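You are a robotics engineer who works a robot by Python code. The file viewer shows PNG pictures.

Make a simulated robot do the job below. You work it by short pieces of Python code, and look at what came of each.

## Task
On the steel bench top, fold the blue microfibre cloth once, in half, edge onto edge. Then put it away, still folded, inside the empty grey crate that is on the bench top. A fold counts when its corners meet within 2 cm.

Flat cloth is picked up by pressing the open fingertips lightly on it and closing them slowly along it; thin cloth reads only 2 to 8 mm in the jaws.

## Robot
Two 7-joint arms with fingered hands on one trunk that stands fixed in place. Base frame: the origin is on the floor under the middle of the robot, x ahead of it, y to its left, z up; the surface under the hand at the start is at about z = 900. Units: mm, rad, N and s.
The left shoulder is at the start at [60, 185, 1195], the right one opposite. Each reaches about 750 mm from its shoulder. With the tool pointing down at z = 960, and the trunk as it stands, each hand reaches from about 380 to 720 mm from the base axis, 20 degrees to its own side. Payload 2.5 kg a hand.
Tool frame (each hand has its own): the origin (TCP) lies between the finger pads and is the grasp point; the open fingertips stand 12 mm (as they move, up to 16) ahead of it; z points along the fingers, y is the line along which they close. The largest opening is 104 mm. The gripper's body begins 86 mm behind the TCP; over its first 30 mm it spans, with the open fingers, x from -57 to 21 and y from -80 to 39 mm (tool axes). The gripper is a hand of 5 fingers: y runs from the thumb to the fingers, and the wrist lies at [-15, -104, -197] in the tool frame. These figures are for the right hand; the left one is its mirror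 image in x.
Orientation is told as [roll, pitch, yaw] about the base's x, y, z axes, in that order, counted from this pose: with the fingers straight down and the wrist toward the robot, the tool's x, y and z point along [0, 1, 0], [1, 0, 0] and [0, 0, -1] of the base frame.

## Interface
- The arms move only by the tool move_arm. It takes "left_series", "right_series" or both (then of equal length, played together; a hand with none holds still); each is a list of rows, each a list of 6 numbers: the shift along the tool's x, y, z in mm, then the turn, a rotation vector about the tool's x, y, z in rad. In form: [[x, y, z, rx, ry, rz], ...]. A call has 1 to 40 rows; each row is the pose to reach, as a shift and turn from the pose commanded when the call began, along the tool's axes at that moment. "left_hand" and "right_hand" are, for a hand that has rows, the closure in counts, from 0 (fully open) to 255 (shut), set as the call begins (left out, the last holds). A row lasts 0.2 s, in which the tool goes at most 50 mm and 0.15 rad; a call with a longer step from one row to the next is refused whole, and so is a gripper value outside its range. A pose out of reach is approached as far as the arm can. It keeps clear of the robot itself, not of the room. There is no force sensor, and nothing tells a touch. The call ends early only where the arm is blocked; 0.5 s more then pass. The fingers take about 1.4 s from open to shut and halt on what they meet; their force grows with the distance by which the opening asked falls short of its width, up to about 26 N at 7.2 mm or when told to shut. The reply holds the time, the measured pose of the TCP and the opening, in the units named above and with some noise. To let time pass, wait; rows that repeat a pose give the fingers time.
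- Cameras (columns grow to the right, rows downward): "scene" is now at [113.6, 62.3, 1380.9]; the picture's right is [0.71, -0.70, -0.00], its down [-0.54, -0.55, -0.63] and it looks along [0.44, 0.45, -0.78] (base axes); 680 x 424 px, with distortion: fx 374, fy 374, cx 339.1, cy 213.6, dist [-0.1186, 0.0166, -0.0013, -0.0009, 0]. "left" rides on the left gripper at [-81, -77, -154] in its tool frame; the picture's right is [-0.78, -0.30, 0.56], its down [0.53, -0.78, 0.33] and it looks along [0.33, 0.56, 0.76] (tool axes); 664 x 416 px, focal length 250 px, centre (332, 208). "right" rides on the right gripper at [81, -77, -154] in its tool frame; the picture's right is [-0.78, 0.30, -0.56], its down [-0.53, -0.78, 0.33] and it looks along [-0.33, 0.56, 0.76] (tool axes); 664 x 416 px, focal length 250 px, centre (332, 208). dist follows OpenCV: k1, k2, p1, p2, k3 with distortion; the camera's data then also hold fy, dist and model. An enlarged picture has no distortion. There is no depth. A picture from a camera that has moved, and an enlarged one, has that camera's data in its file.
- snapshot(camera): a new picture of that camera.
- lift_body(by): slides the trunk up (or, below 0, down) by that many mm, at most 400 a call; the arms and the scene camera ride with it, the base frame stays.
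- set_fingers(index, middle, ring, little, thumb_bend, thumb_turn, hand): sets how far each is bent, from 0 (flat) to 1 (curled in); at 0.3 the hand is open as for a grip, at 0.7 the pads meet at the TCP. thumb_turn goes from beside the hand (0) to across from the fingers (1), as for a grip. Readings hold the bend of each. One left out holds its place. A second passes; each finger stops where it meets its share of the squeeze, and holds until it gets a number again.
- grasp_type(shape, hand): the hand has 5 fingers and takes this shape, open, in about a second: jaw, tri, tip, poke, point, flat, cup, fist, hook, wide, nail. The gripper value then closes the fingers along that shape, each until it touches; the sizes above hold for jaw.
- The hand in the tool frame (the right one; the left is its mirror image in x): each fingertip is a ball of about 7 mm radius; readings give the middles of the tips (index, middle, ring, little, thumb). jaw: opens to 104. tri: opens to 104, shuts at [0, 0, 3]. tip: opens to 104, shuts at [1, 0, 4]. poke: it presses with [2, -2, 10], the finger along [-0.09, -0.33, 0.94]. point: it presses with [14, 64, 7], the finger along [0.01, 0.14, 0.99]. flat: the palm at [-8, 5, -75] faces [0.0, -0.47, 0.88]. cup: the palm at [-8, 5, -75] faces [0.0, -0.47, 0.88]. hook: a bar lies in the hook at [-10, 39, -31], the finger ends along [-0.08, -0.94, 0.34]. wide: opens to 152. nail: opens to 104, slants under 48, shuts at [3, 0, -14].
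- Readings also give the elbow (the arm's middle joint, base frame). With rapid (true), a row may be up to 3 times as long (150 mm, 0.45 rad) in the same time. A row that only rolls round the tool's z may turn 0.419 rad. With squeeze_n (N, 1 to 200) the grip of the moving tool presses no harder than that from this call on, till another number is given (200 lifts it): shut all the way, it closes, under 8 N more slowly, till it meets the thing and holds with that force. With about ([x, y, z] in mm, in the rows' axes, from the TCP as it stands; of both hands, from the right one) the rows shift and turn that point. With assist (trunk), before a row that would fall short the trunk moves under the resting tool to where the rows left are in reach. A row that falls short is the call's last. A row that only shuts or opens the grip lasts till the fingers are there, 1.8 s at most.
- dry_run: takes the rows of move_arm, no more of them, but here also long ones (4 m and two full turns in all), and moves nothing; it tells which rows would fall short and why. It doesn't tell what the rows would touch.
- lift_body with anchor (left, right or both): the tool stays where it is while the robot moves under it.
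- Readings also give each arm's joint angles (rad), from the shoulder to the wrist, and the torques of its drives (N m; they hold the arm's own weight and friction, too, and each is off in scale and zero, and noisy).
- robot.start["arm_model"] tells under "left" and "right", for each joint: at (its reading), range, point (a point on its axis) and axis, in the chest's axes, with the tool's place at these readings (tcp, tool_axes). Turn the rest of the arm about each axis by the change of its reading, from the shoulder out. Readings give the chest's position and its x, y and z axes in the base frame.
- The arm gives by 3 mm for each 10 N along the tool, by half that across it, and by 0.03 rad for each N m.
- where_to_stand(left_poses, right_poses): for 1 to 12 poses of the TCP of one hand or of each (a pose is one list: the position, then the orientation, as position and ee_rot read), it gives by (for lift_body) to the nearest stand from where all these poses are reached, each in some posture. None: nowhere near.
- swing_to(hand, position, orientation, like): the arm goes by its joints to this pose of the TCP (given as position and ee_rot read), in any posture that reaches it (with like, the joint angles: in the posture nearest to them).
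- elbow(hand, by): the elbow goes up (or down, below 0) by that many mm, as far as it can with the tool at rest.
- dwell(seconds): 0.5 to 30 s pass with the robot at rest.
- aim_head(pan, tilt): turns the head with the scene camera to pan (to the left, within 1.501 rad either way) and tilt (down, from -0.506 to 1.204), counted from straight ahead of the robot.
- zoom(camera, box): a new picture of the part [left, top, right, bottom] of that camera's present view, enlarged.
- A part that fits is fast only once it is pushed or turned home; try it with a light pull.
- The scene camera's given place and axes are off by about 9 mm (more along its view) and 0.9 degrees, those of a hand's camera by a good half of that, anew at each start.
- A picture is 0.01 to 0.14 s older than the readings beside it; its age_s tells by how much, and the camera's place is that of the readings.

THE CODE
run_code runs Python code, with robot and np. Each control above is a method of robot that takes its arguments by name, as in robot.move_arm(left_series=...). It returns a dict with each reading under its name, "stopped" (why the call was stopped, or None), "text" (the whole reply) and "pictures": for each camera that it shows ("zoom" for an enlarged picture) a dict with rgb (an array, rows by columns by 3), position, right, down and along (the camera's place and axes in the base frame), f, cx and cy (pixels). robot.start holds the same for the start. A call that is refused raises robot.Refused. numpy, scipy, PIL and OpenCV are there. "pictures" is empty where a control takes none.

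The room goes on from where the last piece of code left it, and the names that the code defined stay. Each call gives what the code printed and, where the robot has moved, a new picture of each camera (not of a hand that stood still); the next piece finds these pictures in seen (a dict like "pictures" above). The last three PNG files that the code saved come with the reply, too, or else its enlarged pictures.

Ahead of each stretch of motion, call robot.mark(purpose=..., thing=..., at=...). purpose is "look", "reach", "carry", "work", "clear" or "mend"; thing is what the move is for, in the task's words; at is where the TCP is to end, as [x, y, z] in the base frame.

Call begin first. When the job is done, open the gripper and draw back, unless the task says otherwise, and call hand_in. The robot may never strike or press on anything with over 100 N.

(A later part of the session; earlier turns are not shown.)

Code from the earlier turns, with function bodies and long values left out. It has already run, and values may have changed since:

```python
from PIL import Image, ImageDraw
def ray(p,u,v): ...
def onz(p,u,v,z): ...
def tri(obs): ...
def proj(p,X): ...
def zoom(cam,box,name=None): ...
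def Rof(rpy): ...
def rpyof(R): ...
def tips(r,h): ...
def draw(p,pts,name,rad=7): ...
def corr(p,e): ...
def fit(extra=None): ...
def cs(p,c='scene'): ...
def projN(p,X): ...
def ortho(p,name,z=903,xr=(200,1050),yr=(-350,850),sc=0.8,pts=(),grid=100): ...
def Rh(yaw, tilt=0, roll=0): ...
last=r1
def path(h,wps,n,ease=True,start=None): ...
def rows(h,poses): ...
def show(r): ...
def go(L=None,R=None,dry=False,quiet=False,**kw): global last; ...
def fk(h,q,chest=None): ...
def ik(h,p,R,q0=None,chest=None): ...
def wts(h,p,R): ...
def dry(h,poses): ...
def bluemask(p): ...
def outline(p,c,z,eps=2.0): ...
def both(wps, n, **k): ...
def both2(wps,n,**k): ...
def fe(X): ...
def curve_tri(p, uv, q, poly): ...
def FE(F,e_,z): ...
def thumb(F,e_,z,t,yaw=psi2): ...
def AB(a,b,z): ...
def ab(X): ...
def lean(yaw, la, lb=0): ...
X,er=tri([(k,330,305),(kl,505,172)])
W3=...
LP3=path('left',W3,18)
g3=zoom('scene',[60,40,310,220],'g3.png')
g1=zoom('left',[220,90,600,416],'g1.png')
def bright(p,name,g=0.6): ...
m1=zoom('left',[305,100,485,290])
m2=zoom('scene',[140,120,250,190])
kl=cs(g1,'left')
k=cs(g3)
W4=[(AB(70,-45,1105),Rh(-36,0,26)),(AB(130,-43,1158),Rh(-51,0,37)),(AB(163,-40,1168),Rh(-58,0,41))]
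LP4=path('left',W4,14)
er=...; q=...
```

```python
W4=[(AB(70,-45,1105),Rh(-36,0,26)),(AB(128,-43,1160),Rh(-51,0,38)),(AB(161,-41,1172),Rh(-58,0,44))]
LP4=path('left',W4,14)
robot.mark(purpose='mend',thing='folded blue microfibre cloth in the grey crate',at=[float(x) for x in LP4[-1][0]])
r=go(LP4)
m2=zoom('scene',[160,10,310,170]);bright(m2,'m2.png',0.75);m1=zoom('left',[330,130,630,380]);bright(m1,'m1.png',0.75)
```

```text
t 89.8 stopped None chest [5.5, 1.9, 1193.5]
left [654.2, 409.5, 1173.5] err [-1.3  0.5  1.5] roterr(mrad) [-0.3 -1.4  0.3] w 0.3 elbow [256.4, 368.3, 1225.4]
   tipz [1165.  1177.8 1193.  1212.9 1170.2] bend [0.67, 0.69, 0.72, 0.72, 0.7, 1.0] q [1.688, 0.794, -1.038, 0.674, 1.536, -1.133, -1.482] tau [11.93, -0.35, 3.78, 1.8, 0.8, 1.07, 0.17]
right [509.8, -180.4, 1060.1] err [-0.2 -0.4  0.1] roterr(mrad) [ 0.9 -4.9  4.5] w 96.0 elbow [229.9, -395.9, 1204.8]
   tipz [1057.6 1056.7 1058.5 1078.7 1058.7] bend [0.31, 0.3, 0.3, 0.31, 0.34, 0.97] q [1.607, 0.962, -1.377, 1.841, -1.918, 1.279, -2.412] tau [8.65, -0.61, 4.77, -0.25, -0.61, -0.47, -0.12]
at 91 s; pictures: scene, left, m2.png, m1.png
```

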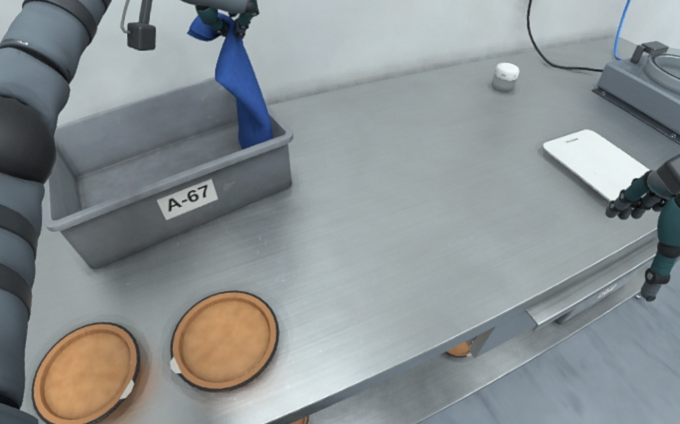

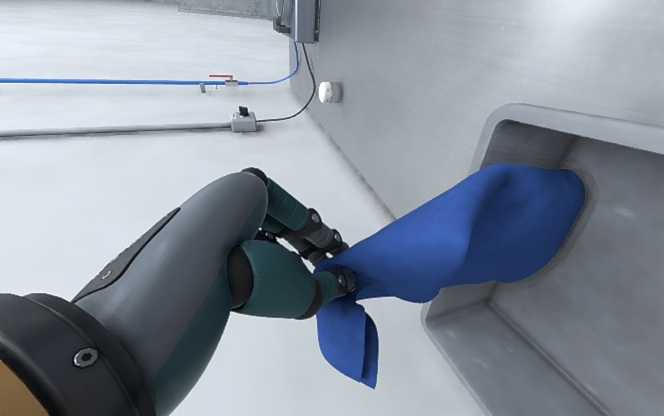

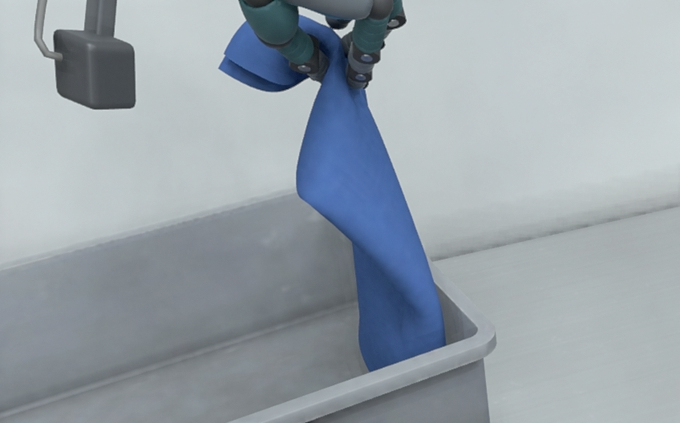

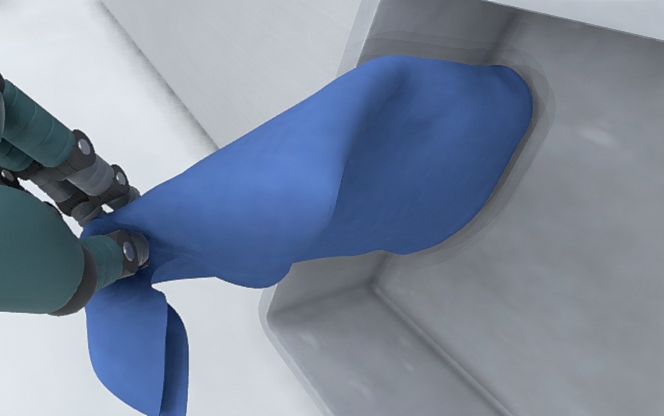

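```python
kl=cs(m1,'left');k=cs(m2)
for uv in [(497,65),(518,72),(532,105),(500,172),(470,218),(440,243),(400,254),(380,251)]:
    print(uv,[ab(onz(kl,*uv,zz)) for zz in (907,925,945)])
print('wall foot',[ab(onz(kl,*uv,904)) for uv in [(515,12),(497,55),(375,288)]])
for uv in [(359,300),(359,340),(368,370)]:
    print('scene',uv,[ab(onz(k,*uv,zz)) for zz in (907,925,945,965)])
m3=zoom('left',[470,150,610,300]);bright(m3,'m3.png',0.6)
```

```text
(497, 65) [array([184.3, -80. , 907. ]), array([175.9, -85.2, 925. ]), array([166.7, -90.9, 945. ])]
(518, 72) [array([172.3, -80.2, 907. ]), array([164.6, -85.4, 925. ]), array([156.1, -91.1, 945. ])]
(532, 105) [array([157.1, -65. , 907. ]), array([150.2, -71. , 925. ]), array([142.7, -77.7, 945. ])]
(500, 172) [array([151.8, -17.7, 907. ]), array([145.3, -26.4, 925. ]), array([138., -36., 945.])]
(470, 218) [array([151.5,  22.8, 907. ]), array([145. ,  11.9, 925. ]), array([137.8,  -0.2, 945. ])]
(440, 243) [array([158.4,  54.8, 907. ]), array([151.5,  42.1, 925. ]), array([143.9,  28. , 945. ])]
(400, 254) [array([177.7,  87.4, 907. ]), array([169.8,  72.9, 925. ]), array([160.9,  56.7, 945. ])]
(380, 251) [array([192.2,  99. , 907. ]), array([183.5,  83.8, 925. ]), array([173.7,  67. , 945. ])]
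wall foot [array([ 191.4, -111.9,  904. ]), array([188.5, -84.9, 904. ]), array([182.6, 138.3, 904. ])]
scene (359, 300) [array([181.3, 139.9, 907. ]), array([173.9, 110.2, 925. ]), array([165.7,  77.1, 945. ]), array([157.5,  44. , 965. ])]
scene (359, 340) [array([157.3,  76.8, 907. ]), array([150.9,  49.5, 925. ]), array([143.7,  19.1, 945. ]), array([136.5, -11.3, 965. ])]
scene (368, 370) [array([147.6,  29.6, 907. ]), array([141.5,   4. , 925. ]), array([134.7, -24.3, 945. ]), array([128. , -52.7, 965. ])]
at 93 s; pictures: m3.png
```

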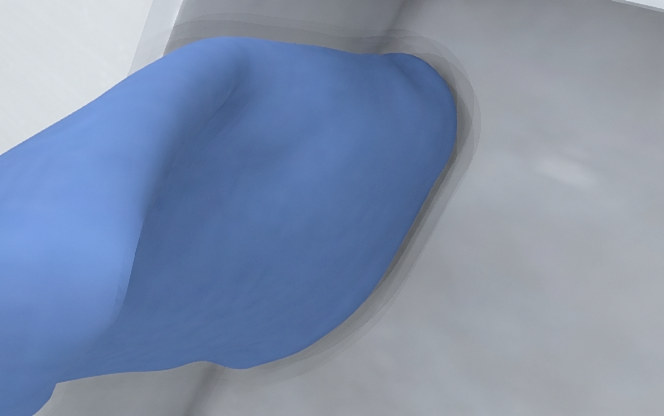

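```python
W3=[(AB(138,-40,1160),Rh(-58,0,42)),(AB(112,-38,1137),Rh(-57,0,40)),(AB(76,-36,1105),Rh(-53,0,36)),(AB(24,-36,1060),Rh(-42,0,27)),(AB(-20,-38,1020),Rh(-27,0,16))]
LP3=path('left',W3,18)
q=None
for p,R in LP3[2::3]:
    q,er,pts=ik('left',p,R,q);print(ab(p),round(er,1),np.round(q,2).tolist(),'cam',ab(p+R@np.array([-81,-77,-154.])))
t=robot.dry_run(left_series=rows('left',LP3))['text'];print(t)
if t.startswith('every'):
    robot.mark(purpose='carry',thing='folded blue microfibre cloth into the grey crate',at=[float(x) for x in LP3[-1][0]])
    r=go(LP3)
    m2=zoom('scene',[90,90,270,210]);bright(m2,'m2.png',0.75);m1=zoom('left',[270,80,560,410]);bright(m1,'m1.png',0.6)
```

```text
[ 134.9  -39.8 1157.8] 0.0 [1.66, 0.84, -1.03, 0.68, 1.57, -1.17, -1.51] cam [   5.2 -165.1 1218.7]
[  97.5  -37.  1124.1] 0.0 [1.56, 0.97, -1.02, 0.81, 1.61, -1.16, -1.45] cam [ -25.4 -164.2 1194.4]
[  52.7  -35.7 1084.9] 0.0 [1.46, 1.1, -1.03, 0.91, 1.64, -1.14, -1.31] cam [ -52.3 -168.5 1171.7]
[  14.6  -36.3 1051.7] 0.0 [1.39, 1.18, -1.06, 0.95, 1.65, -1.12, -1.15] cam [ -67.9 -171.9 1156.6]
[  -9.1  -37.2 1030.2] 0.0 [1.35, 1.21, -1.07, 0.95, 1.66, -1.11, -1.02] cam [ -74.  -171.6 1148.2]
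[ -20.  -38. 1020.] 0.0 [1.33, 1.22, -1.08, 0.93, 1.66, -1.11, -0.94] cam [ -74.5 -170.  1145.7]
every row is in reach
left fingertips at the last pose, as now bent (base frame): [[514.0, 513.0, 1014.0], [522.0, 530.0, 1019.0], [524.0, 545.0, 1029.0], [530.0, 553.0, 1045.0], [499.0, 527.0, 1017.0]]
t 100.0 stopped None chest [4.2, 1.4, 1194.6]
left [510.8, 521.4, 1020.6] err [-2.3  0.6  0.6] roterr(mrad) [ 1.6 -0.8 -1.8] w 0.3 elbow [161.9, 438.1, 1177.3]
   tipz [1015.1 1018.9 1028.3 1044.9 1016. ] bend [0.68, 0.7, 0.72, 0.72, 0.7, 1.0] q [1.314, 1.251, -1.07, 0.979, 1.663, -1.101, -0.927] tau [8.93, 1.49, 5.18, -0.1, 0.43, 0.7, 0.15]
right [509.8, -179.9, 1060.1] err [-0.2  0.1  0.1] roterr(mrad) [ 0.9 -4.9  4.5] w 96.0 elbow [231.2, -395.9, 1200.5]
   tipz [1057.6 1056.7 1058.5 1078.7 1058.7] bend [0.31, 0.3, 0.3, 0.31, 0.34, 0.97] q [1.604, 0.962, -1.379, 1.838, -1.92, 1.276, -2.412] tau [8.82, -0.52, 4.71, -0.3, -0.6, -0.46, -0.11]
at 101 s; pictures: scene, left, m2.png, m1.png
```

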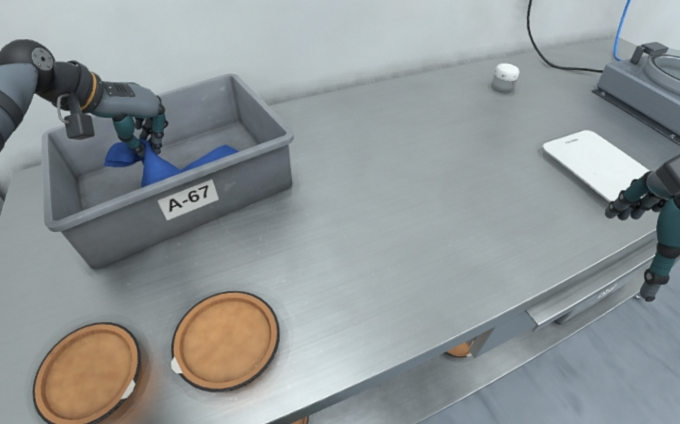

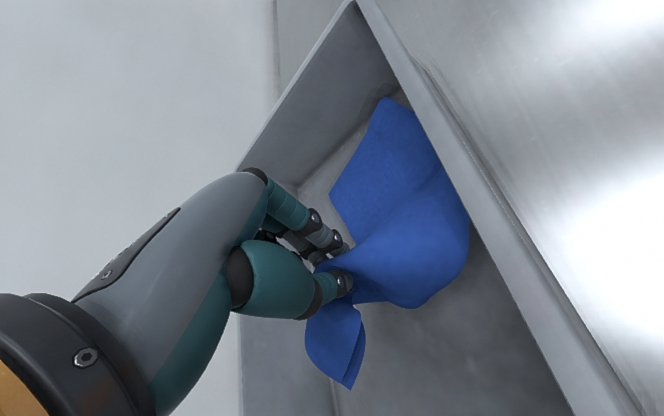

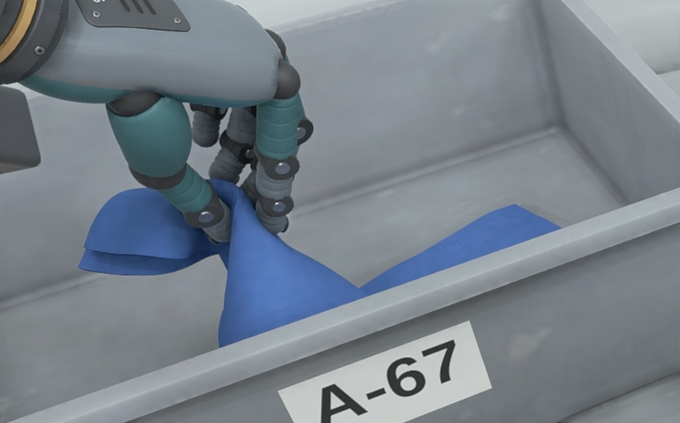

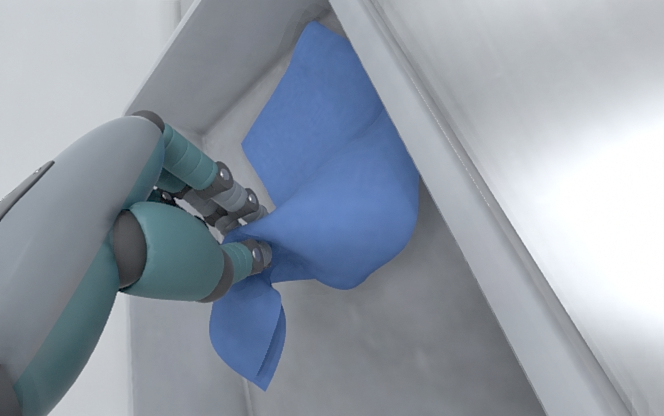

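```python
kl=cs(m1,'left');k=cs(m2)
X,er=tri([(kl,241,146),(k,515,205)]);print('open tail',ab(X),er,ab(onz(k,515,205,913)))
print('fold tail',[ab(onz(kl,313,19,zz)) for zz in (915,925)],[ab(onz(kl,345,40,zz)) for zz in (915,925)])
print('open edge',[ab(onz(k,u,v,913)) for u,v in [(480,218),(420,253),(360,287)]])
X,er=tri([(kl,265,390),(k,79,268)]);print('ear lower',ab(X),er)
X,er=tri([(kl,252,378),(k,85,250)]);print('ear upper',ab(X),er)
for uv in [(418,190),(410,240),(380,268),(345,290),(315,279)]: print(uv,[ab(onz(kl,*uv,zz)) for zz in (920,945,970)])
for uv in [(228,275),(220,330)]: print('scene',uv,[ab(onz(k,*uv,zz)) for zz in (945,970,995)])
m3=zoom('left',[330,200,490,330]);bright(m3,'m3.png',0.55)
```

```text
open tail [122.3  61.2 908.7] [0.7, 0.7] [121.5  56.  913. ]
fold tail [array([186.4, -84.8, 915. ]), array([175.2, -88.6, 925. ])] [array([ 136.6, -103.5,  915. ]), array([ 127.6, -106.4,  925. ])]
open edge [array([ 97.9,  54.4, 913. ]), array([ 54.8,  38.9, 913. ]), array([ 14.6,  25.3, 913. ])]
ear lower [-106.8    6.4  990.8] [0.2, 0.2]
ear upper [ -99.2    5.5 1000. ] [1.0, 1.0]
(418, 190) [array([ -13.5, -104.2,  920. ]), array([ -19.8, -111.7,  945. ]), array([ -26.1, -119.1,  970. ])]
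(410, 240) [array([-41.9, -85.6, 920. ]), array([-45.1, -95.1, 945. ]), array([ -48.2, -104.6,  970. ])]
(380, 268) [array([-53.3, -58.1, 920. ]), array([-55.2, -70.6, 945. ]), array([-57.1, -83.1, 970. ])]
(345, 290) [array([-61.2, -24.8, 920. ]), array([-62.2, -41. , 945. ]), array([-63.3, -57.2, 970. ])]
(315, 279) [array([-47.5,  -0.3, 920. ]), array([-50. , -19.2, 945. ]), array([-52.6, -38.1, 970. ])]
scene (228, 275) [array([-47.6,  30.4, 945. ]), array([-45.5,  -8.1, 970. ]), array([-43.4, -46.6, 995. ])]
scene (220, 330) [array([-60.8, -16.8, 945. ]), array([-57.9, -52.5, 970. ]), array([-55.1, -88.3, 995. ])]
at 103 s; pictures: m3.png
```

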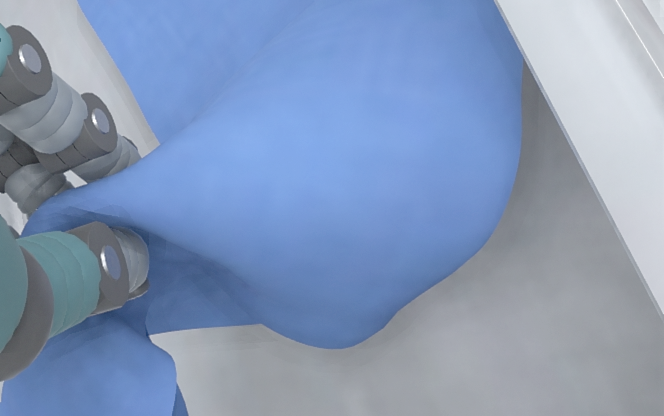

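```python
W5=[(AB(-48,-25,1012),Rh(-8,0,7)),(AB(-68,-12,1003),Rh(12,0,-3))]
LP5=path('left',W5,10)
q=None
for p,R in LP5[1::2]:
    q,er,pts=ik('left',p,R,q);print(ab(p),round(er,1),np.round(q,2).tolist(),'cam',ab(p+R@np.array([-81,-77,-154.])))
t=robot.dry_run(left_series=rows('left',LP5))['text'];print(t)
if t.startswith('every'):
    robot.mark(purpose='carry',thing='folded blue microfibre cloth into the grey crate',at=[float(x) for x in LP5[-1][0]])
    r=go(LP5)
    m2=zoom('scene',[70,100,260,220]);bright(m2,'m2.png',0.75);m1=zoom('left',[290,100,600,400]);bright(m1,'m1.png',0.6)
```

```text
[ -28.9  -34.3 1017.8] 0.0 [1.33, 1.22, -1.08, 0.9, 1.64, -1.11, -0.86] cam [ -73.  -165.5 1148.3]
[ -42.3  -28.1 1014. ] 0.0 [1.34, 1.22, -1.09, 0.85, 1.62, -1.11, -0.72] cam [ -69.3 -155.4 1152.8]
[ -54.5  -21.2 1009.5] 0.0 [1.34, 1.21, -1.09, 0.79, 1.6, -1.1, -0.57] cam [ -65.8 -141.2 1156.7]
[ -63.6  -15.4 1005.5] 0.0 [1.34, 1.21, -1.1, 0.75, 1.59, -1.08, -0.43] cam [ -64.3 -127.1 1159.5]
[ -68.  -12. 1003.] 0.0 [1.34, 1.21, -1.1, 0.72, 1.58, -1.08, -0.34] cam [ -63.2 -117.9 1161. ]
every row is in reach
left fingertips at the last pose, as now bent (base frame): [[495.0, 565.0, 999.0], [491.0, 583.0, 998.0], [483.0, 598.0, 1003.0], [482.0, 614.0, 1015.0], [475.0, 568.0, 999.0]]
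t 108.1 stopped None chest [4.1, 1.6, 1194.6]
left [489.9, 571.3, 1003.8] err [-0.7  0.7  0.8] roterr(mrad) [ 2.1  1.5 -0.4] w 0.3 elbow [160.9, 436.5, 1179.1]
   tipz [1000.5  998.5 1002.3 1014.4  999.3] bend [0.68, 0.7, 0.72, 0.72, 0.7, 1.0] q [1.306, 1.239, -1.063, 0.782, 1.566, -1.08, -0.316] tau [8.67, 1.65, 4.55, 0.02, 0.36, 0.67, 0.15]
right [509.7, -180.0, 1060.1] err [-0.3  0.   0.1] roterr(mrad) [ 0.9 -4.9  4.5] w 96.0 elbow [230.3, -394.3, 1203.7]
   tipz [1057.6 1056.7 1058.5 1078.7 1058.7] bend [0.31, 0.3, 0.3, 0.31, 0.34, 0.97] q [1.604, 0.962, -1.379, 1.838, -1.92, 1.276, -2.414] tau [8.76, -0.54, 4.54, -0.25, -0.6, -0.48, -0.1]
at 109 s; pictures: scene, left, m2.png, m1.png
```

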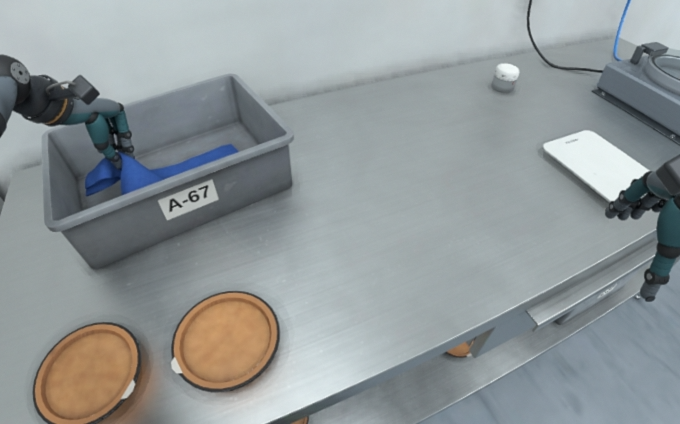

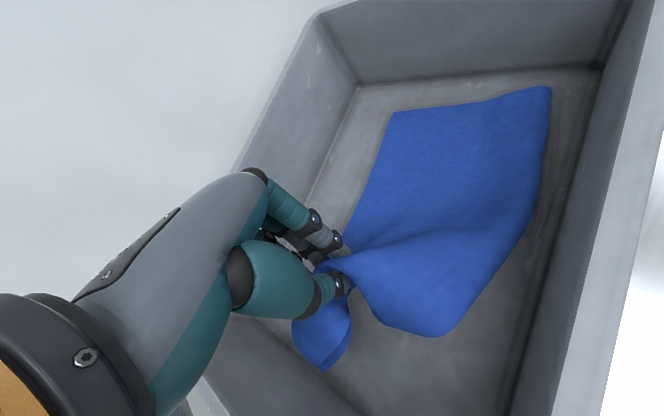

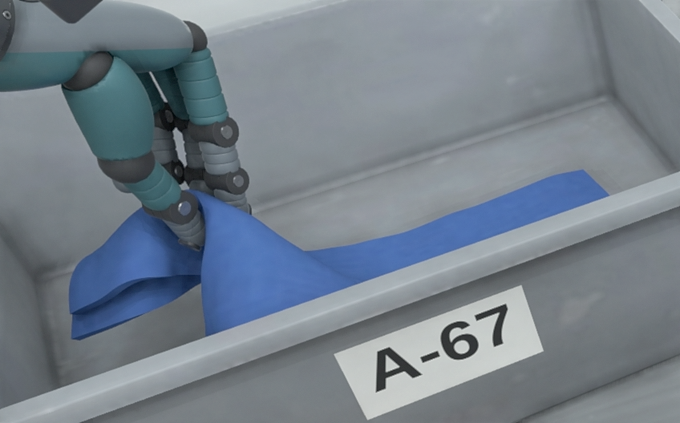

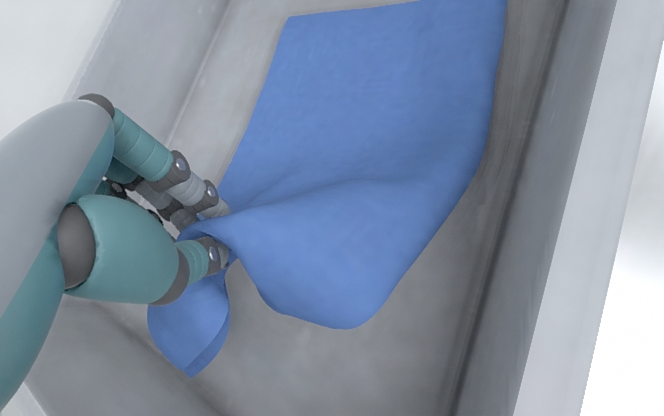

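```python
kf=cs(seen['left'],'left');kl=cs(m1,'left');k=cs(m2)
X,er=tri([(kf,393,112),(k,584,170)]);print('open tail',ab(X),er)
print('fold tail',[ab(onz(kf,549,87,zz)) for zz in (912,922)])
print('fold edge',[ab(onz(kf,u,v,914)) for u,v in [(548,135),(538,195),(525,232),(490,280)]])
X,er=tri([(kl,192,378),(k,72,339)]);print('ear lower',ab(X),er)
X,er=tri([(kl,183,371),(k,71,313)]);print('ear upper',ab(X),er)
for uv in [(375,315),(350,328),(310,324),(275,311),(250,280)]: print(uv,[ab(onz(kl,*uv,zz)) for zz in (915,935,955,975)])
for uv in [(202,280),(206,330)]: print('scene',uv,[ab(onz(k,*uv,zz)) for zz in (935,955,975,995)])
print('floor corners',ab(onz(kf,359,85,904)),ab(onz(kf,602,67,904)),'left wall foot',ab(onz(kf,345,410,904)),ab(onz(kf,270,330,904)),'front foot',ab(onz(kf,512,400,904)))
m3=zoom('left',[290,250,480,385]);bright(m3,'m3.png',0.55)
```

```text
open tail [133.2  56.8 909.4] [0.2, 0.2]
fold tail [array([159.4, -97.1, 912. ]), array([150.6, -97.8, 922. ])]
fold edge [array([ 106.1, -107.7,  914. ]), array([  48.4, -113.8,  914. ]), array([  14.5, -113. ,  914. ]), array([ -32.5, -100.7,  914. ])]
ear lower [-156.   -16.   958.5] [0.2, 0.2]
ear upper [-149.4  -16.6  973.6] [0.2, 0.2]
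(375, 315) [array([-78.9, -88.7, 915. ]), array([-77.4, -90.8, 935. ]), array([-75.9, -92.9, 955. ]), array([-74.4, -95. , 975. ])]
(350, 328) [array([-92.5, -78.6, 915. ]), array([-89.9, -81.5, 935. ]), array([-87.3, -84.5, 955. ]), array([-84.7, -87.4, 975. ])]
(310, 324) [array([-102.4,  -56.7,  915. ]), array([-99. , -61.3, 935. ]), array([-95.6, -66. , 955. ]), array([-92.2, -70.7, 975. ])]
(275, 311) [array([-106.6,  -33. ,  915. ]), array([-102.8,  -39.6,  935. ]), array([-99.1, -46.2, 955. ]), array([-95.4, -52.8, 975. ])]
(250, 280) [array([-96.7,  -8.1, 915. ]), array([-93.8, -16.7, 935. ]), array([-90.9, -25.3, 955. ]), array([-87.9, -33.9, 975. ])]
scene (202, 280) [array([-96. ,  33.7, 935. ]), array([-92.2,   3.4, 955. ]), array([-88.4, -26.8, 975. ]), array([-84.6, -57.1, 995. ])]
scene (206, 330) [array([-100.9,  -12.6,  935. ]), array([-96.9, -40.8, 955. ]), array([-92.9, -68.9, 975. ]), array([-88.8, -97.1, 995. ])]
floor corners [186.5 139.5 904. ] [ 185.8 -129.7  904. ] left wall foot [-195.1  -24.5  904. ] [-186.2  100.3  904. ] front foot [-108.2 -135.2  904. ]
at 111 s; pictures: m3.png
```

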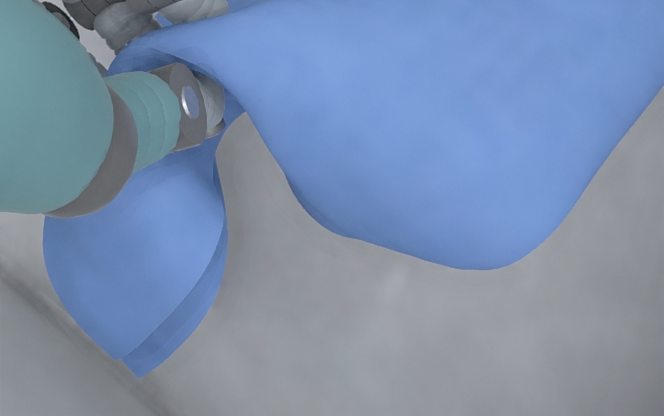

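```python
Rend=lean(-6,3,2)
W6=[(AB(-88,-24,970),Rh(6,0,-2)),(AB(-99,-30,940),lean(-3,2,1)),(AB(-101,-32,922),Rend)]
LP6=path('left',W6,11)
q=None
for p,R in LP6[::2]:
    q,er,pts=ik('left',p,R,q);print(ab(p),round(er,1),np.round(q,2).tolist(),'cam',ab(p+R@np.array([-81,-77,-154.])),'back',ab(p+R@np.array([35,-75,-105.])))
t=robot.dry_run(left_series=rows('left',LP6))['text'];print(t)
```

```text
[-71.2 -13.9 998.3] 0.0 [1.3, 1.22, -1.06, 0.74, 1.58, -1.07, -0.36] cam [ -67.5 -120.1 1156.1] back [-151.   -43.4 1101.4]
[-81.3 -20.1 982.5] 0.0 [1.22, 1.26, -1.05, 0.78, 1.66, -1.04, -0.43] cam [ -81.9 -127.2 1139.7] back [-161.9  -46.2 1085.9]
[-90.3 -25.3 964.8] 0.0 [1.15, 1.28, -1.04, 0.78, 1.74, -1.01, -0.54] cam [ -96.  -134.  1120.9] back [-171.1  -47.1 1069.2]
[-96.2 -28.2 951.1] 0.0 [1.1, 1.28, -1.04, 0.77, 1.78, -1.0, -0.66] cam [-106.1 -139.6 1105. ] back [-175.4  -45.9 1057.3]
[-99.7 -30.5 935.8] 0.0 [1.06, 1.27, -1.03, 0.75, 1.82, -0.99, -0.77] cam [-113.3 -143.9 1088. ] back [-177.3  -44.9 1043.7]
[-101.  -32.  922.] 0.0 [1.03, 1.26, -1.03, 0.73, 1.85, -0.97, -0.84] cam [-117.  -146.5 1073.1] back [-177.7  -44.6 1030.8]
every row is in reach
left fingertips at the last pose, as now bent (base frame): [[455.0, 568.0, 917.0], [458.0, 586.0, 919.0], [454.0, 602.0, 925.0], [457.0, 616.0, 938.0], [437.0, 579.0, 920.0]]
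at 114 s; pictures: scene
```

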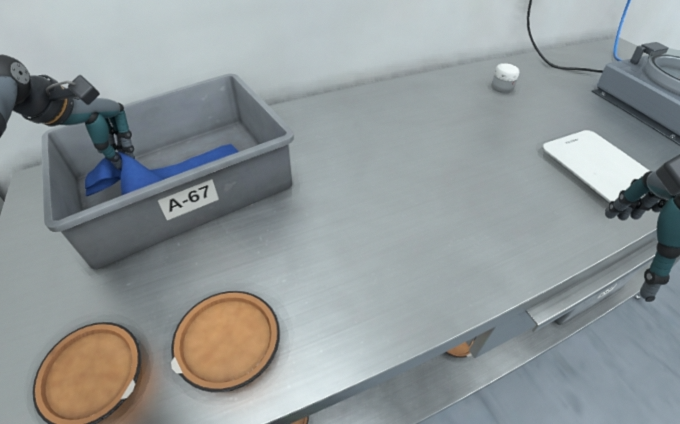

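```python
robot.mark(purpose='carry',thing='folded blue microfibre cloth into the grey crate',at=[float(x) for x in LP6[-1][0]])
r=go(LP6)
m2=zoom('scene',[0,70,230,260]);bright(m2,'m2.png',0.75);m1=zoom('left',[230,150,560,416]);bright(m1,'m1.png',0.6)
```

```text
t 116.9 stopped None chest [3.2, 1.0, 1194.6]
left [450.1, 574.6, 927.1] err [-2.1  0.   5.1] roterr(mrad) [-1.7 -6.6  1.9] w 0.3 elbow [137.8, 440.1, 1155.7]
   tipz [922.9 922.5 928.6 942.3 923.8] bend [0.68, 0.7, 0.72, 0.72, 0.7, 1.0] q [0.997, 1.297, -1.007, 0.792, 1.859, -0.958, -0.808] tau [4.33, 2.95, 2.84, -0.99, 0.14, 0.01, 0.05]
right [509.4, -180.5, 1060.2] err [-0.6 -0.5  0.2] roterr(mrad) [ 2.8 -4.6  4.5] w 96.0 elbow [230.7, -395.6, 1202.5]
   tipz [1057.7 1056.8 1058.5 1078.7 1058.8] bend [0.31, 0.3, 0.3, 0.31, 0.34, 0.97] q [1.604, 0.96, -1.381, 1.836, -1.92, 1.276, -2.414] tau [8.62, -1.05, 4.7, -0.59, -0.67, -0.42, -0.08]
at 118 s; pictures: scene, left, m2.png, m1.png
```

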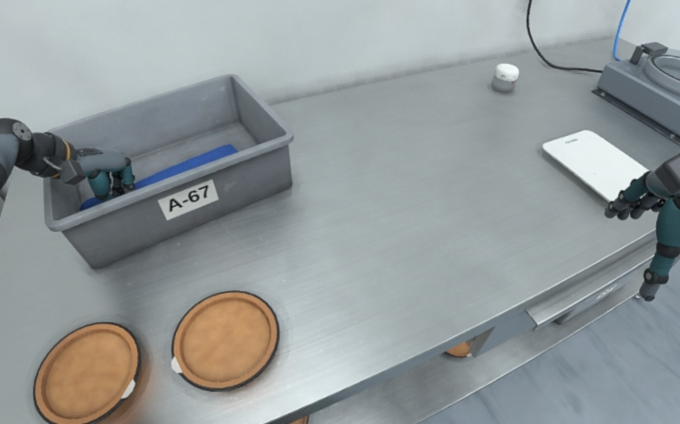

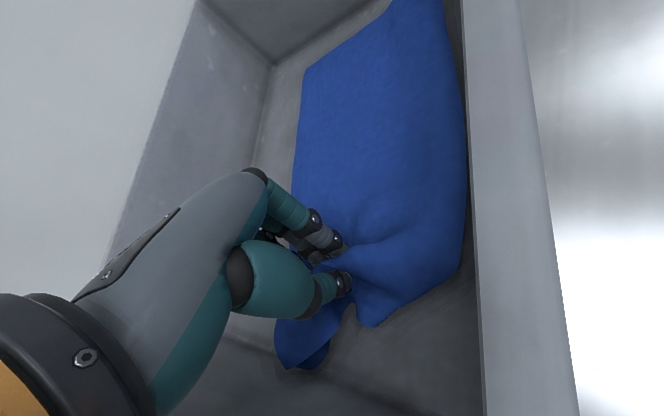

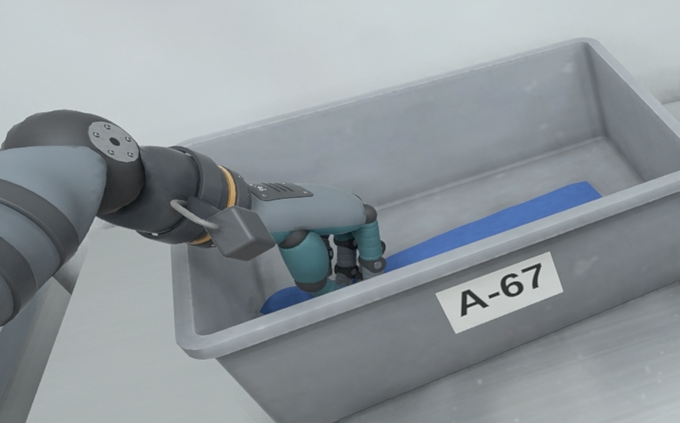

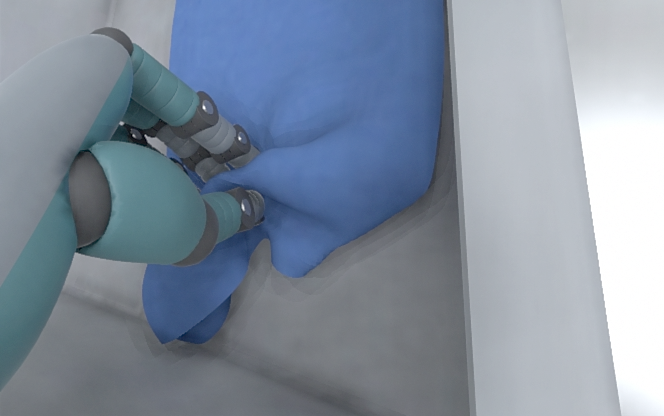

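```python
m3=zoom('left',[320,235,480,345]);bright(m3,'m3.png',0.5)
m4=zoom('left',[255,290,395,385]);bright(m4,'m4.png',0.5)
kf=cs(seen['left'],'left')
for uv in [(457,272),(420,296),(392,312),(375,327),(357,318),(356,303),(285,369),(312,369),(330,345),(275,335),(305,71),(467,200),(465,120),(293,180)]: print(uv,[ab(onz(kf,*uv,zz)) for zz in (912,925)])
print([ab(t) for t in tips(last,'left')])
```

```text
(457, 272) [array([-102.3, -111.9,  912. ]), array([-103.3, -114.4,  925. ])]
(420, 296) [array([-118.5,  -90.7,  912. ]), array([-118.1,  -94.9,  925. ])]
(392, 312) [array([-130.7,  -72.8,  912. ]), array([-129.4,  -78.5,  925. ])]
(375, 327) [array([-141.9,  -61.4,  912. ]), array([-139.7,  -67.9,  925. ])]
(357, 318) [array([-138.9,  -47.1,  912. ]), array([-136.9,  -54.8,  925. ])]
(356, 303) [array([-129.2,  -45.3,  912. ]), array([-128. ,  -53.1,  925. ])]
(285, 369) [array([-187.9,   15.2,  912. ]), array([-182.1,    2.6,  925. ])]
(312, 369) [array([-180.3,  -12.3,  912. ]), array([-175.1,  -22.7,  925. ])]
(330, 345) [array([-160.9,  -26.3,  912. ]), array([-157.2,  -35.7,  925. ])]
(275, 335) [array([-166.8,   33. ,  912. ]), array([-162.6,   19. ,  925. ])]
(305, 71) [array([126.8,  55. , 912. ]), array([107.7,  39.2, 925. ])]
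(467, 200) [array([ -58.4, -118.3,  912. ]), array([ -62.8, -120.4,  925. ])]
(465, 120) [array([  -1.1, -118.7,  912. ]), array([ -10. , -120.8,  925. ])]
(293, 180) [array([-20.3,  43.4, 912. ]), array([-27.8,  28.5, 925. ])]
[array([-95.3, -36.8, 922.9]), array([-104.5,  -19.8,  922.5]), array([-117.9,   -9.5,  928.6]), array([-122.4,    4.6,  942.3]), array([-115.4,  -38.4,  923.8])]
at 121 s; pictures: m3.png, m4.png
```

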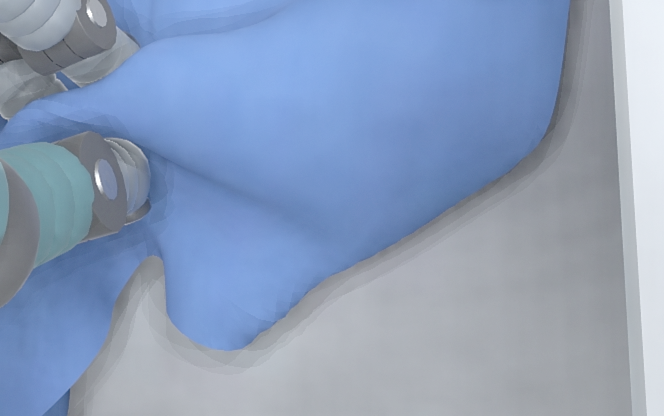

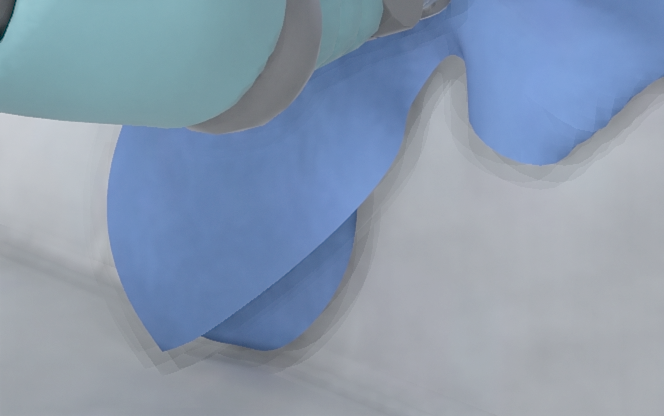

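```python
W7=[(AB(-99,-34,955),Rh(-3,0,-1)),(AB(-92,-34,988),Rh(3,0,-5))]
LP7=path('left',W7,7)
t=robot.dry_run(left_series=rows('left',LP7))['text'];print(t)
if t.startswith('every'):
    robot.mark(purpose='mend',thing='tucked corners of the folded cloth',at=[float(x) for x in LP7[-1][0]])
    r=go(LP7)
    m2=zoom('scene',[60,120,200,220]);bright(m2,'m2.png',0.75);m1=zoom('left',[265,230,515,395]);bright(m1,'m1.png',0.55)
```

```text
every row is in reach
left fingertips at the last pose, as now bent (base frame): [[462.0, 560.0, 985.0], [461.0, 579.0, 983.0], [455.0, 595.0, 987.0], [456.0, 612.0, 998.0], [442.0, 568.0, 985.0]]
t 125.1 stopped None chest [4.0, 1.8, 1192.3]
left [456.5, 566.4, 989.0] err [-1.7 -1.1  1. ] roterr(mrad) [-1.6 -2.1 -1.4] w 0.3 elbow [137.0, 444.3, 1172.7]
   tipz [986.  983.  986.4 997.9 985.1] bend [0.68, 0.7, 0.72, 0.72, 0.7, 1.0] q [1.236, 1.337, -1.091, 0.813, 1.813, -1.101, -0.553] tau [6.6, 2.77, 4.85, 0.18, 0.76, 0.59, 0.15]
right [509.8, -179.9, 1060.1] err [-0.2  0.1  0.1] roterr(mrad) [ 0.9 -4.9  4.5] w 96.0 elbow [229.1, -395.6, 1204.0]
   tipz [1057.6 1056.7 1058.5 1078.7 1058.7] bend [0.31, 0.3, 0.3, 0.31, 0.34, 0.97] q [1.609, 0.96, -1.377, 1.834, -1.915, 1.281, -2.416] tau [8.75, -0.54, 4.73, -0.12, -0.57, -0.49, -0.11]
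at 127 s; pictures: scene, left, m2.png, m1.png
```

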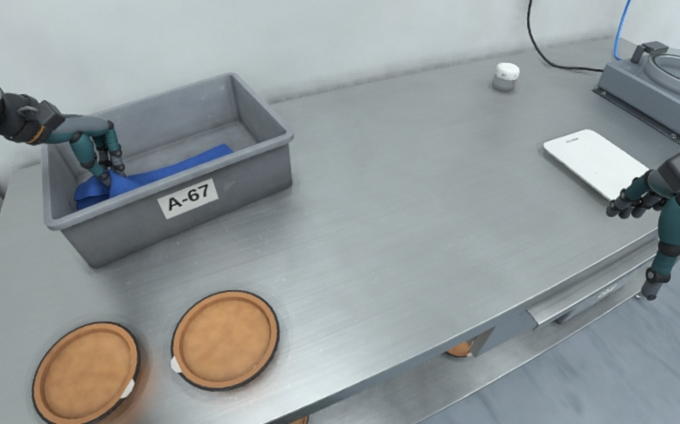

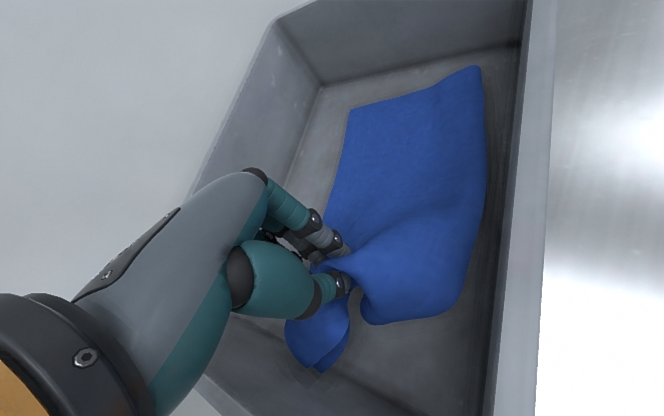

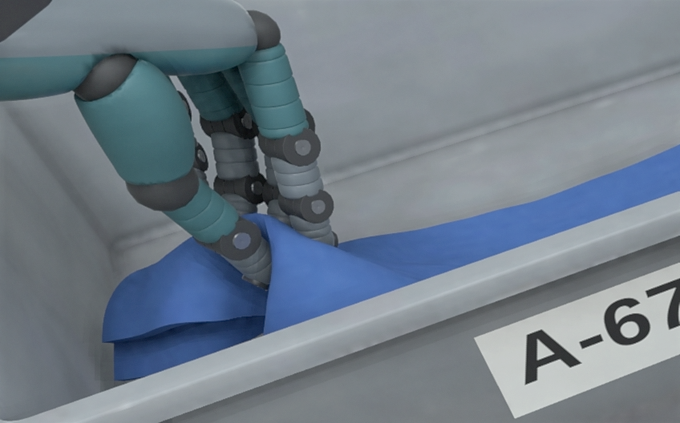

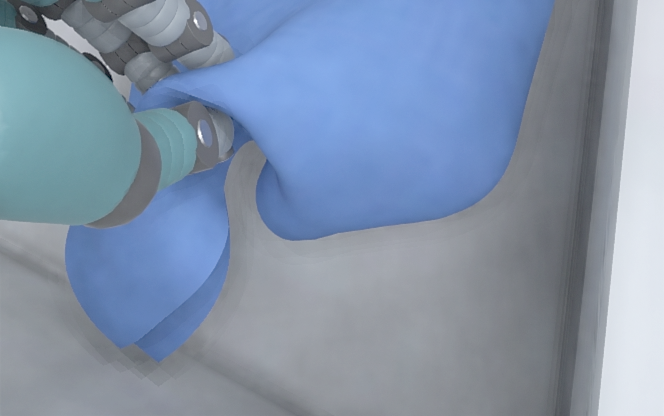

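```python
kf=cs(seen['left'],'left');k=cs(m2);kl=cs(m1,'left')
X,er=tri([(kf,350,110),(cs(seen['scene']),227,144)]);print('open tail',ab(X),er,'fold tail',[ab(onz(kf,477,66,zz)) for zz in (915,925)])
for uv in [(510,160),(470,207),(380,228),(295,240),(258,200)]: print(uv,[ab(onz(kl,*uv,zz)) for zz in (912,930,950)])
X,er=tri([(kl,160,361),(k,115,381)]);print('ear lower',ab(X),er)
W8=[(AB(-80,-22,976),Rh(7,0,-4)),(AB(-64,-10,954),Rh(9,0,-2)),(AB(-54,-6,934),Rh(8,0,0))]
LP8=path('left',W8,10)
t=robot.dry_run(left_series=rows('left',LP8))['text'];print(t)
if t.startswith('every'):
    robot.mark(purpose='mend',thing='tucked corners of the folded cloth',at=[float(x) for x in LP8[-1][0]])
    r=go(LP8)
    m1=zoom('left',[250,170,560,400]);bright(m1,'m1.png',0.55)
```

```text
open tail [124.8  60.6 908.6] [0.2, 0.2] fold tail [array([156.5, -94.4, 915. ]), array([145.4, -96.1, 925. ])]
(510, 160) [array([ -85.5, -112.6,  912. ]), array([ -87. , -114.2,  930. ]), array([ -88.6, -116. ,  950. ])]
(470, 207) [array([-103.4, -103.4,  912. ]), array([-103.5, -105.7,  930. ]), array([-103.5, -108.3,  950. ])]
(380, 228) [array([-118.9,  -77.3,  912. ]), array([-117.8,  -81.6,  930. ]), array([-116.6,  -86.3,  950. ])]
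(295, 240) [array([-132.7,  -49.4,  912. ]), array([-130.6,  -55.7,  930. ]), array([-128.2,  -62.8,  950. ])]
(258, 200) [array([-124.3,  -31.8,  912. ]), array([-122.8,  -39.4,  930. ]), array([-121.1,  -48. ,  950. ])]
ear lower [-179.   -25.8  942.7] [0.1, 0.1]
every row is in reach
left fingertips at the last pose, as now bent (base frame): [[510.0, 561.0, 930.0], [508.0, 580.0, 930.0], [500.0, 595.0, 935.0], [500.0, 610.0, 948.0], [489.0, 568.0, 931.0]]
t 131.2 stopped None chest [3.9, 1.5, 1192.3]
left [503.2, 566.3, 935.1] err [-2.2 -0.6  1.1] roterr(mrad) [-3.  -0.4 -0.6] w 0.3 elbow [183.9, 421.8, 1152.8]
   tipz [931.4 930.2 934.9 947.8 931.5] bend [0.68, 0.7, 0.72, 0.72, 0.7, 1.0] q [1.197, 1.141, -1.121, 0.651, 1.677, -0.92, -0.482] tau [8.11, 2.33, 3.02, 0.12, 0.44, 0.46, 0.22]
right [509.7, -180.0, 1060.2] err [-0.3  0.   0.2] roterr(mrad) [ 0.9 -4.9  4.5] w 96.0 elbow [229.1, -395.6, 1204.0]
   tipz [1057.7 1056.8 1058.6 1078.8 1058.8] bend [0.31, 0.3, 0.3, 0.31, 0.34, 0.97] q [1.609, 0.96, -1.377, 1.836, -1.915, 1.281, -2.416] tau [8.57, -0.96, 4.63, -0.51, -0.6, -0.48, -0.12]
at 132 s; pictures: scene, left, m1.png
```

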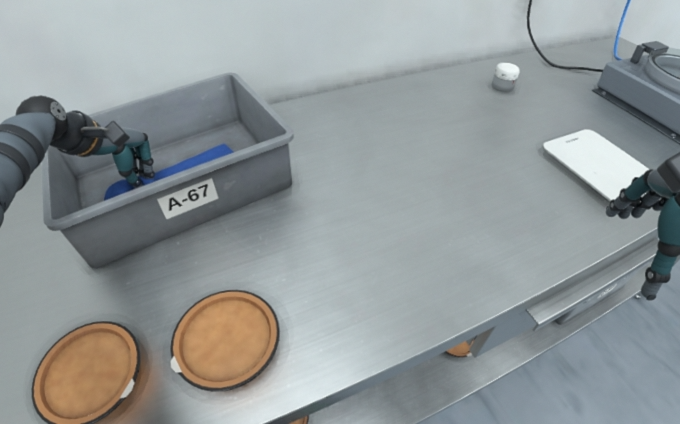

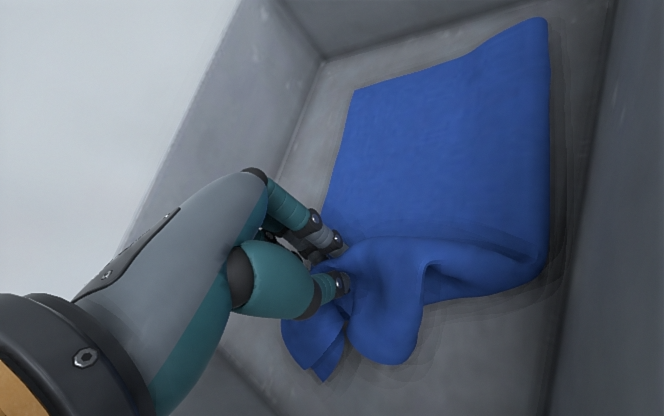

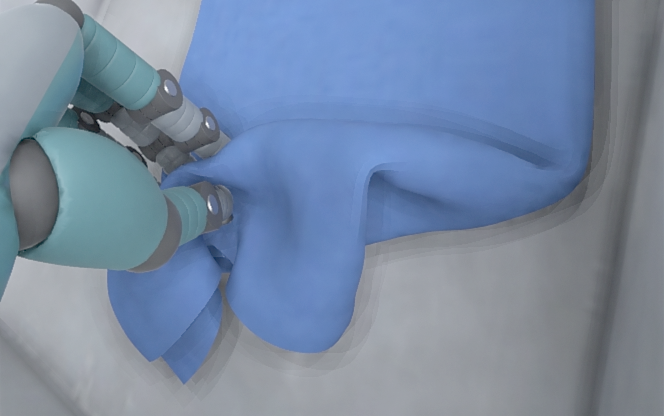

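```python
W9=[(AB(-75,-14,940),Rh(1,0,0)),(AB(-98,-23,938),lean(-6,2,1))]
LP9=path('left',W9,9)
t=robot.dry_run(left_series=rows('left',LP9))['text'];print(t)
if t.startswith('every'):
    robot.mark(purpose='mend',thing='tucked corners of the folded cloth',at=[float(x) for x in LP9[-1][0]])
    r=go(LP9)
    m1=zoom('left',[250,190,520,400]);bright(m1,'m1.png',0.55)
```

```text
every row is in reach
left fingertips at the last pose, as now bent (base frame): [[463.0, 573.0, 934.0], [466.0, 591.0, 934.0], [461.0, 608.0, 940.0], [465.0, 622.0, 953.0], [445.0, 585.0, 935.0]]
t 136.3 stopped None chest [3.9, 1.8, 1192.3]
left [457.2, 580.9, 939.0] err [-2.8  1.   1. ] roterr(mrad) [ 2.7 -3.1 -2.4] w 0.3 elbow [159.4, 433.8, 1154.7]
   tipz [935.  934.5 939.9 953.3 934.9] bend [0.68, 0.7, 0.72, 0.72, 0.7, 1.0] q [1.117, 1.237, -1.028, 0.656, 1.834, -1.049, -0.864] tau [7.93, 2.87, 4.06, -0.56, 0.66, 0.46, 0.11]
right [509.7, -180.0, 1060.2] err [-0.3  0.   0.2] roterr(mrad) [ 0.9 -4.9  4.5] w 96.0 elbow [229.1, -395.6, 1204.0]
   tipz [1057.7 1056.8 1058.6 1078.8 1058.8] bend [0.31, 0.3, 0.3, 0.31, 0.34, 0.97] q [1.609, 0.96, -1.377, 1.834, -1.915, 1.281, -2.416] tau [8.65, -0.62, 4.59, -0.39, -0.6, -0.48, -0.11]
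at 137 s; pictures: scene, left, m1.png
```

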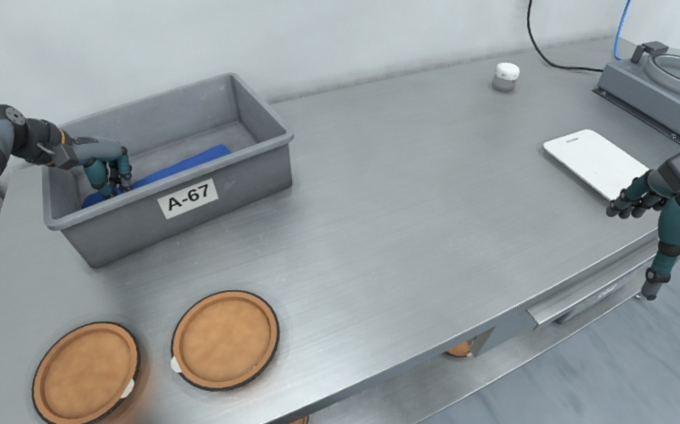

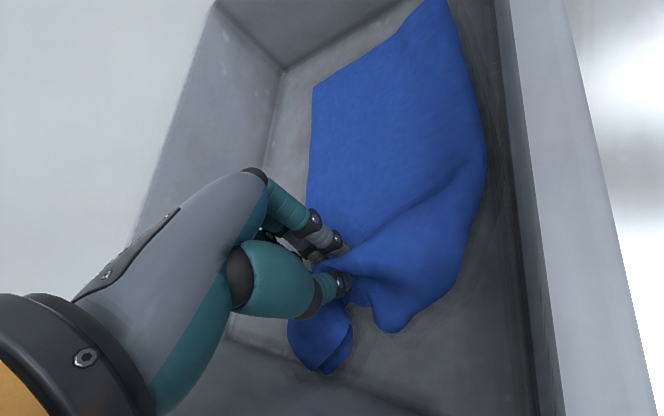

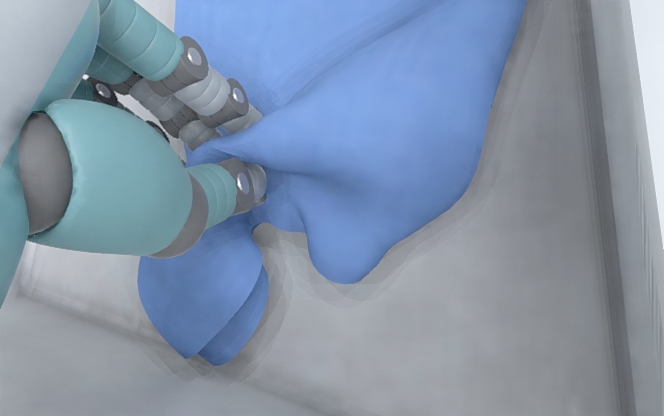

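```python
kf=cs(seen['left'],'left');kl=cs(m1,'left')
pts=[onz(kf,u,v,916) for u,v in [(447,8),(468,70),(483,130),(486,175),(470,230),(455,283),(430,305),(408,322),(398,333),(383,331)]]
print([ab(p)[:2] for p in pts]);print(np.cumsum(np.linalg.norm(np.diff(pts,axis=0),axis=1)))
X,er=tri([(kf,313,87),(cs(seen['scene']),223,144)]);print('open tail',ab(X),er)
print([ab(onz(kl,u,v,z_)) for u,v,z_ in [(255,225,925),(305,233,920),(188,358,930),(218,365,915)]])
m3=zoom('left',[325,265,445,350]);bright(m3,'m3.png',0.5)
m4=zoom('left',[275,305,375,385]);bright(m4,'m4.png',0.5)
```

```text
[array([132. , -96.9]), array([  55.3, -111.2]), array([  -0.7, -118.7]), array([ -34.9, -118.9]), array([ -71.5, -108.4]), array([-105. ,  -99.1]), array([-120.1,  -84.2]), array([-132.7,  -70.3]), array([-140.6,  -63.8]), array([-141.5,  -53.1])]
[ 78.1 134.6 168.7 206.8 241.6 262.8 281.5 291.8 302.5]
open tail [116.5  59.9 912.7] [0.6, 0.6]
[array([-127.5,  -26.9,  925. ]), array([-127.6,  -45.1,  920. ]), array([-175.8,   -7.1,  930. ]), array([-179.9,  -10.2,  915. ])]
at 140 s; pictures: m3.png, m4.png
```

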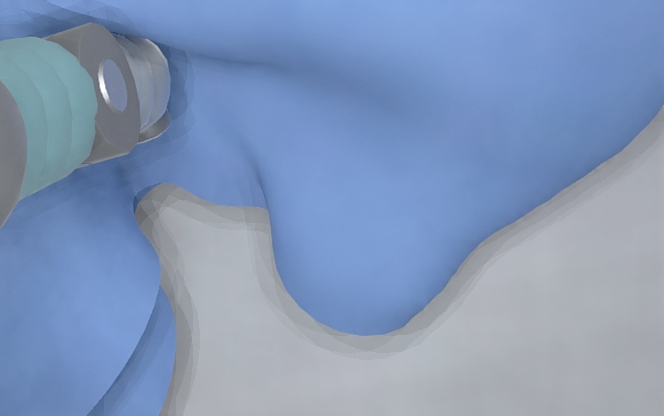

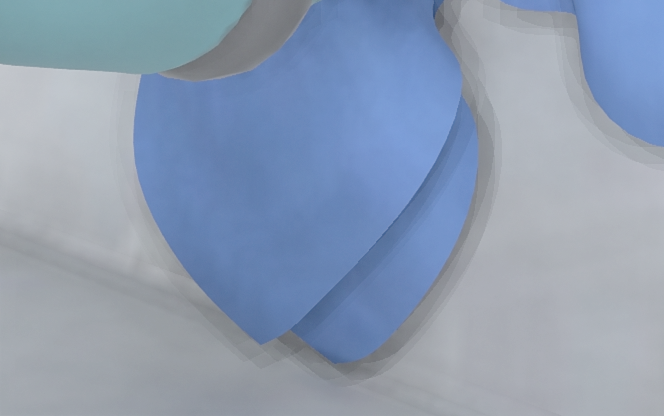

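```python
Rend=lean(-7,1,1)
LPa=path('left',[(AB(-97,-24,920.5),Rend)],5)
robot.mark(purpose='carry',thing='folded blue microfibre cloth into the grey crate',at=[float(x) for x in LPa[-1][0]])
r=go(LPa)
m1=zoom('left',[250,190,520,400]);bright(m1,'m1.png',0.55)
```

```text
t 141.3 stopped None chest [3.4, 0.1, 1191.4]
left [459.1, 579.8, 924.9] err [-1.1  1.3  4.4] roterr(mrad) [ 2.6 -4.7  1.2] w 0.3 elbow [166.3, 430.5, 1148.2]
   tipz [921.  920.3 925.6 938.9 920.6] bend [0.68, 0.7, 0.72, 0.72, 0.7, 1.0] q [1.077, 1.206, -1.002, 0.595, 1.88, -1.035, -0.939] tau [5.09, 2.03, 2.04, -0.7, 0.03, 0.06, 0.08]
right [509.4, -180.5, 1060.3] err [-0.6 -0.5  0.3] roterr(mrad) [ 2.8 -4.6  4.5] w 96.0 elbow [229.9, -394.7, 1205.0]
   tipz [1057.8 1056.9 1058.6 1078.8 1058.9] bend [0.31, 0.3, 0.3, 0.31, 0.34, 0.97] q [1.609, 0.956, -1.377, 1.833, -1.915, 1.281, -2.416] tau [8.39, -1.02, 4.61, -0.49, -0.59, -0.54, -0.16]
at 142 s; pictures: scene, left, m1.png
```

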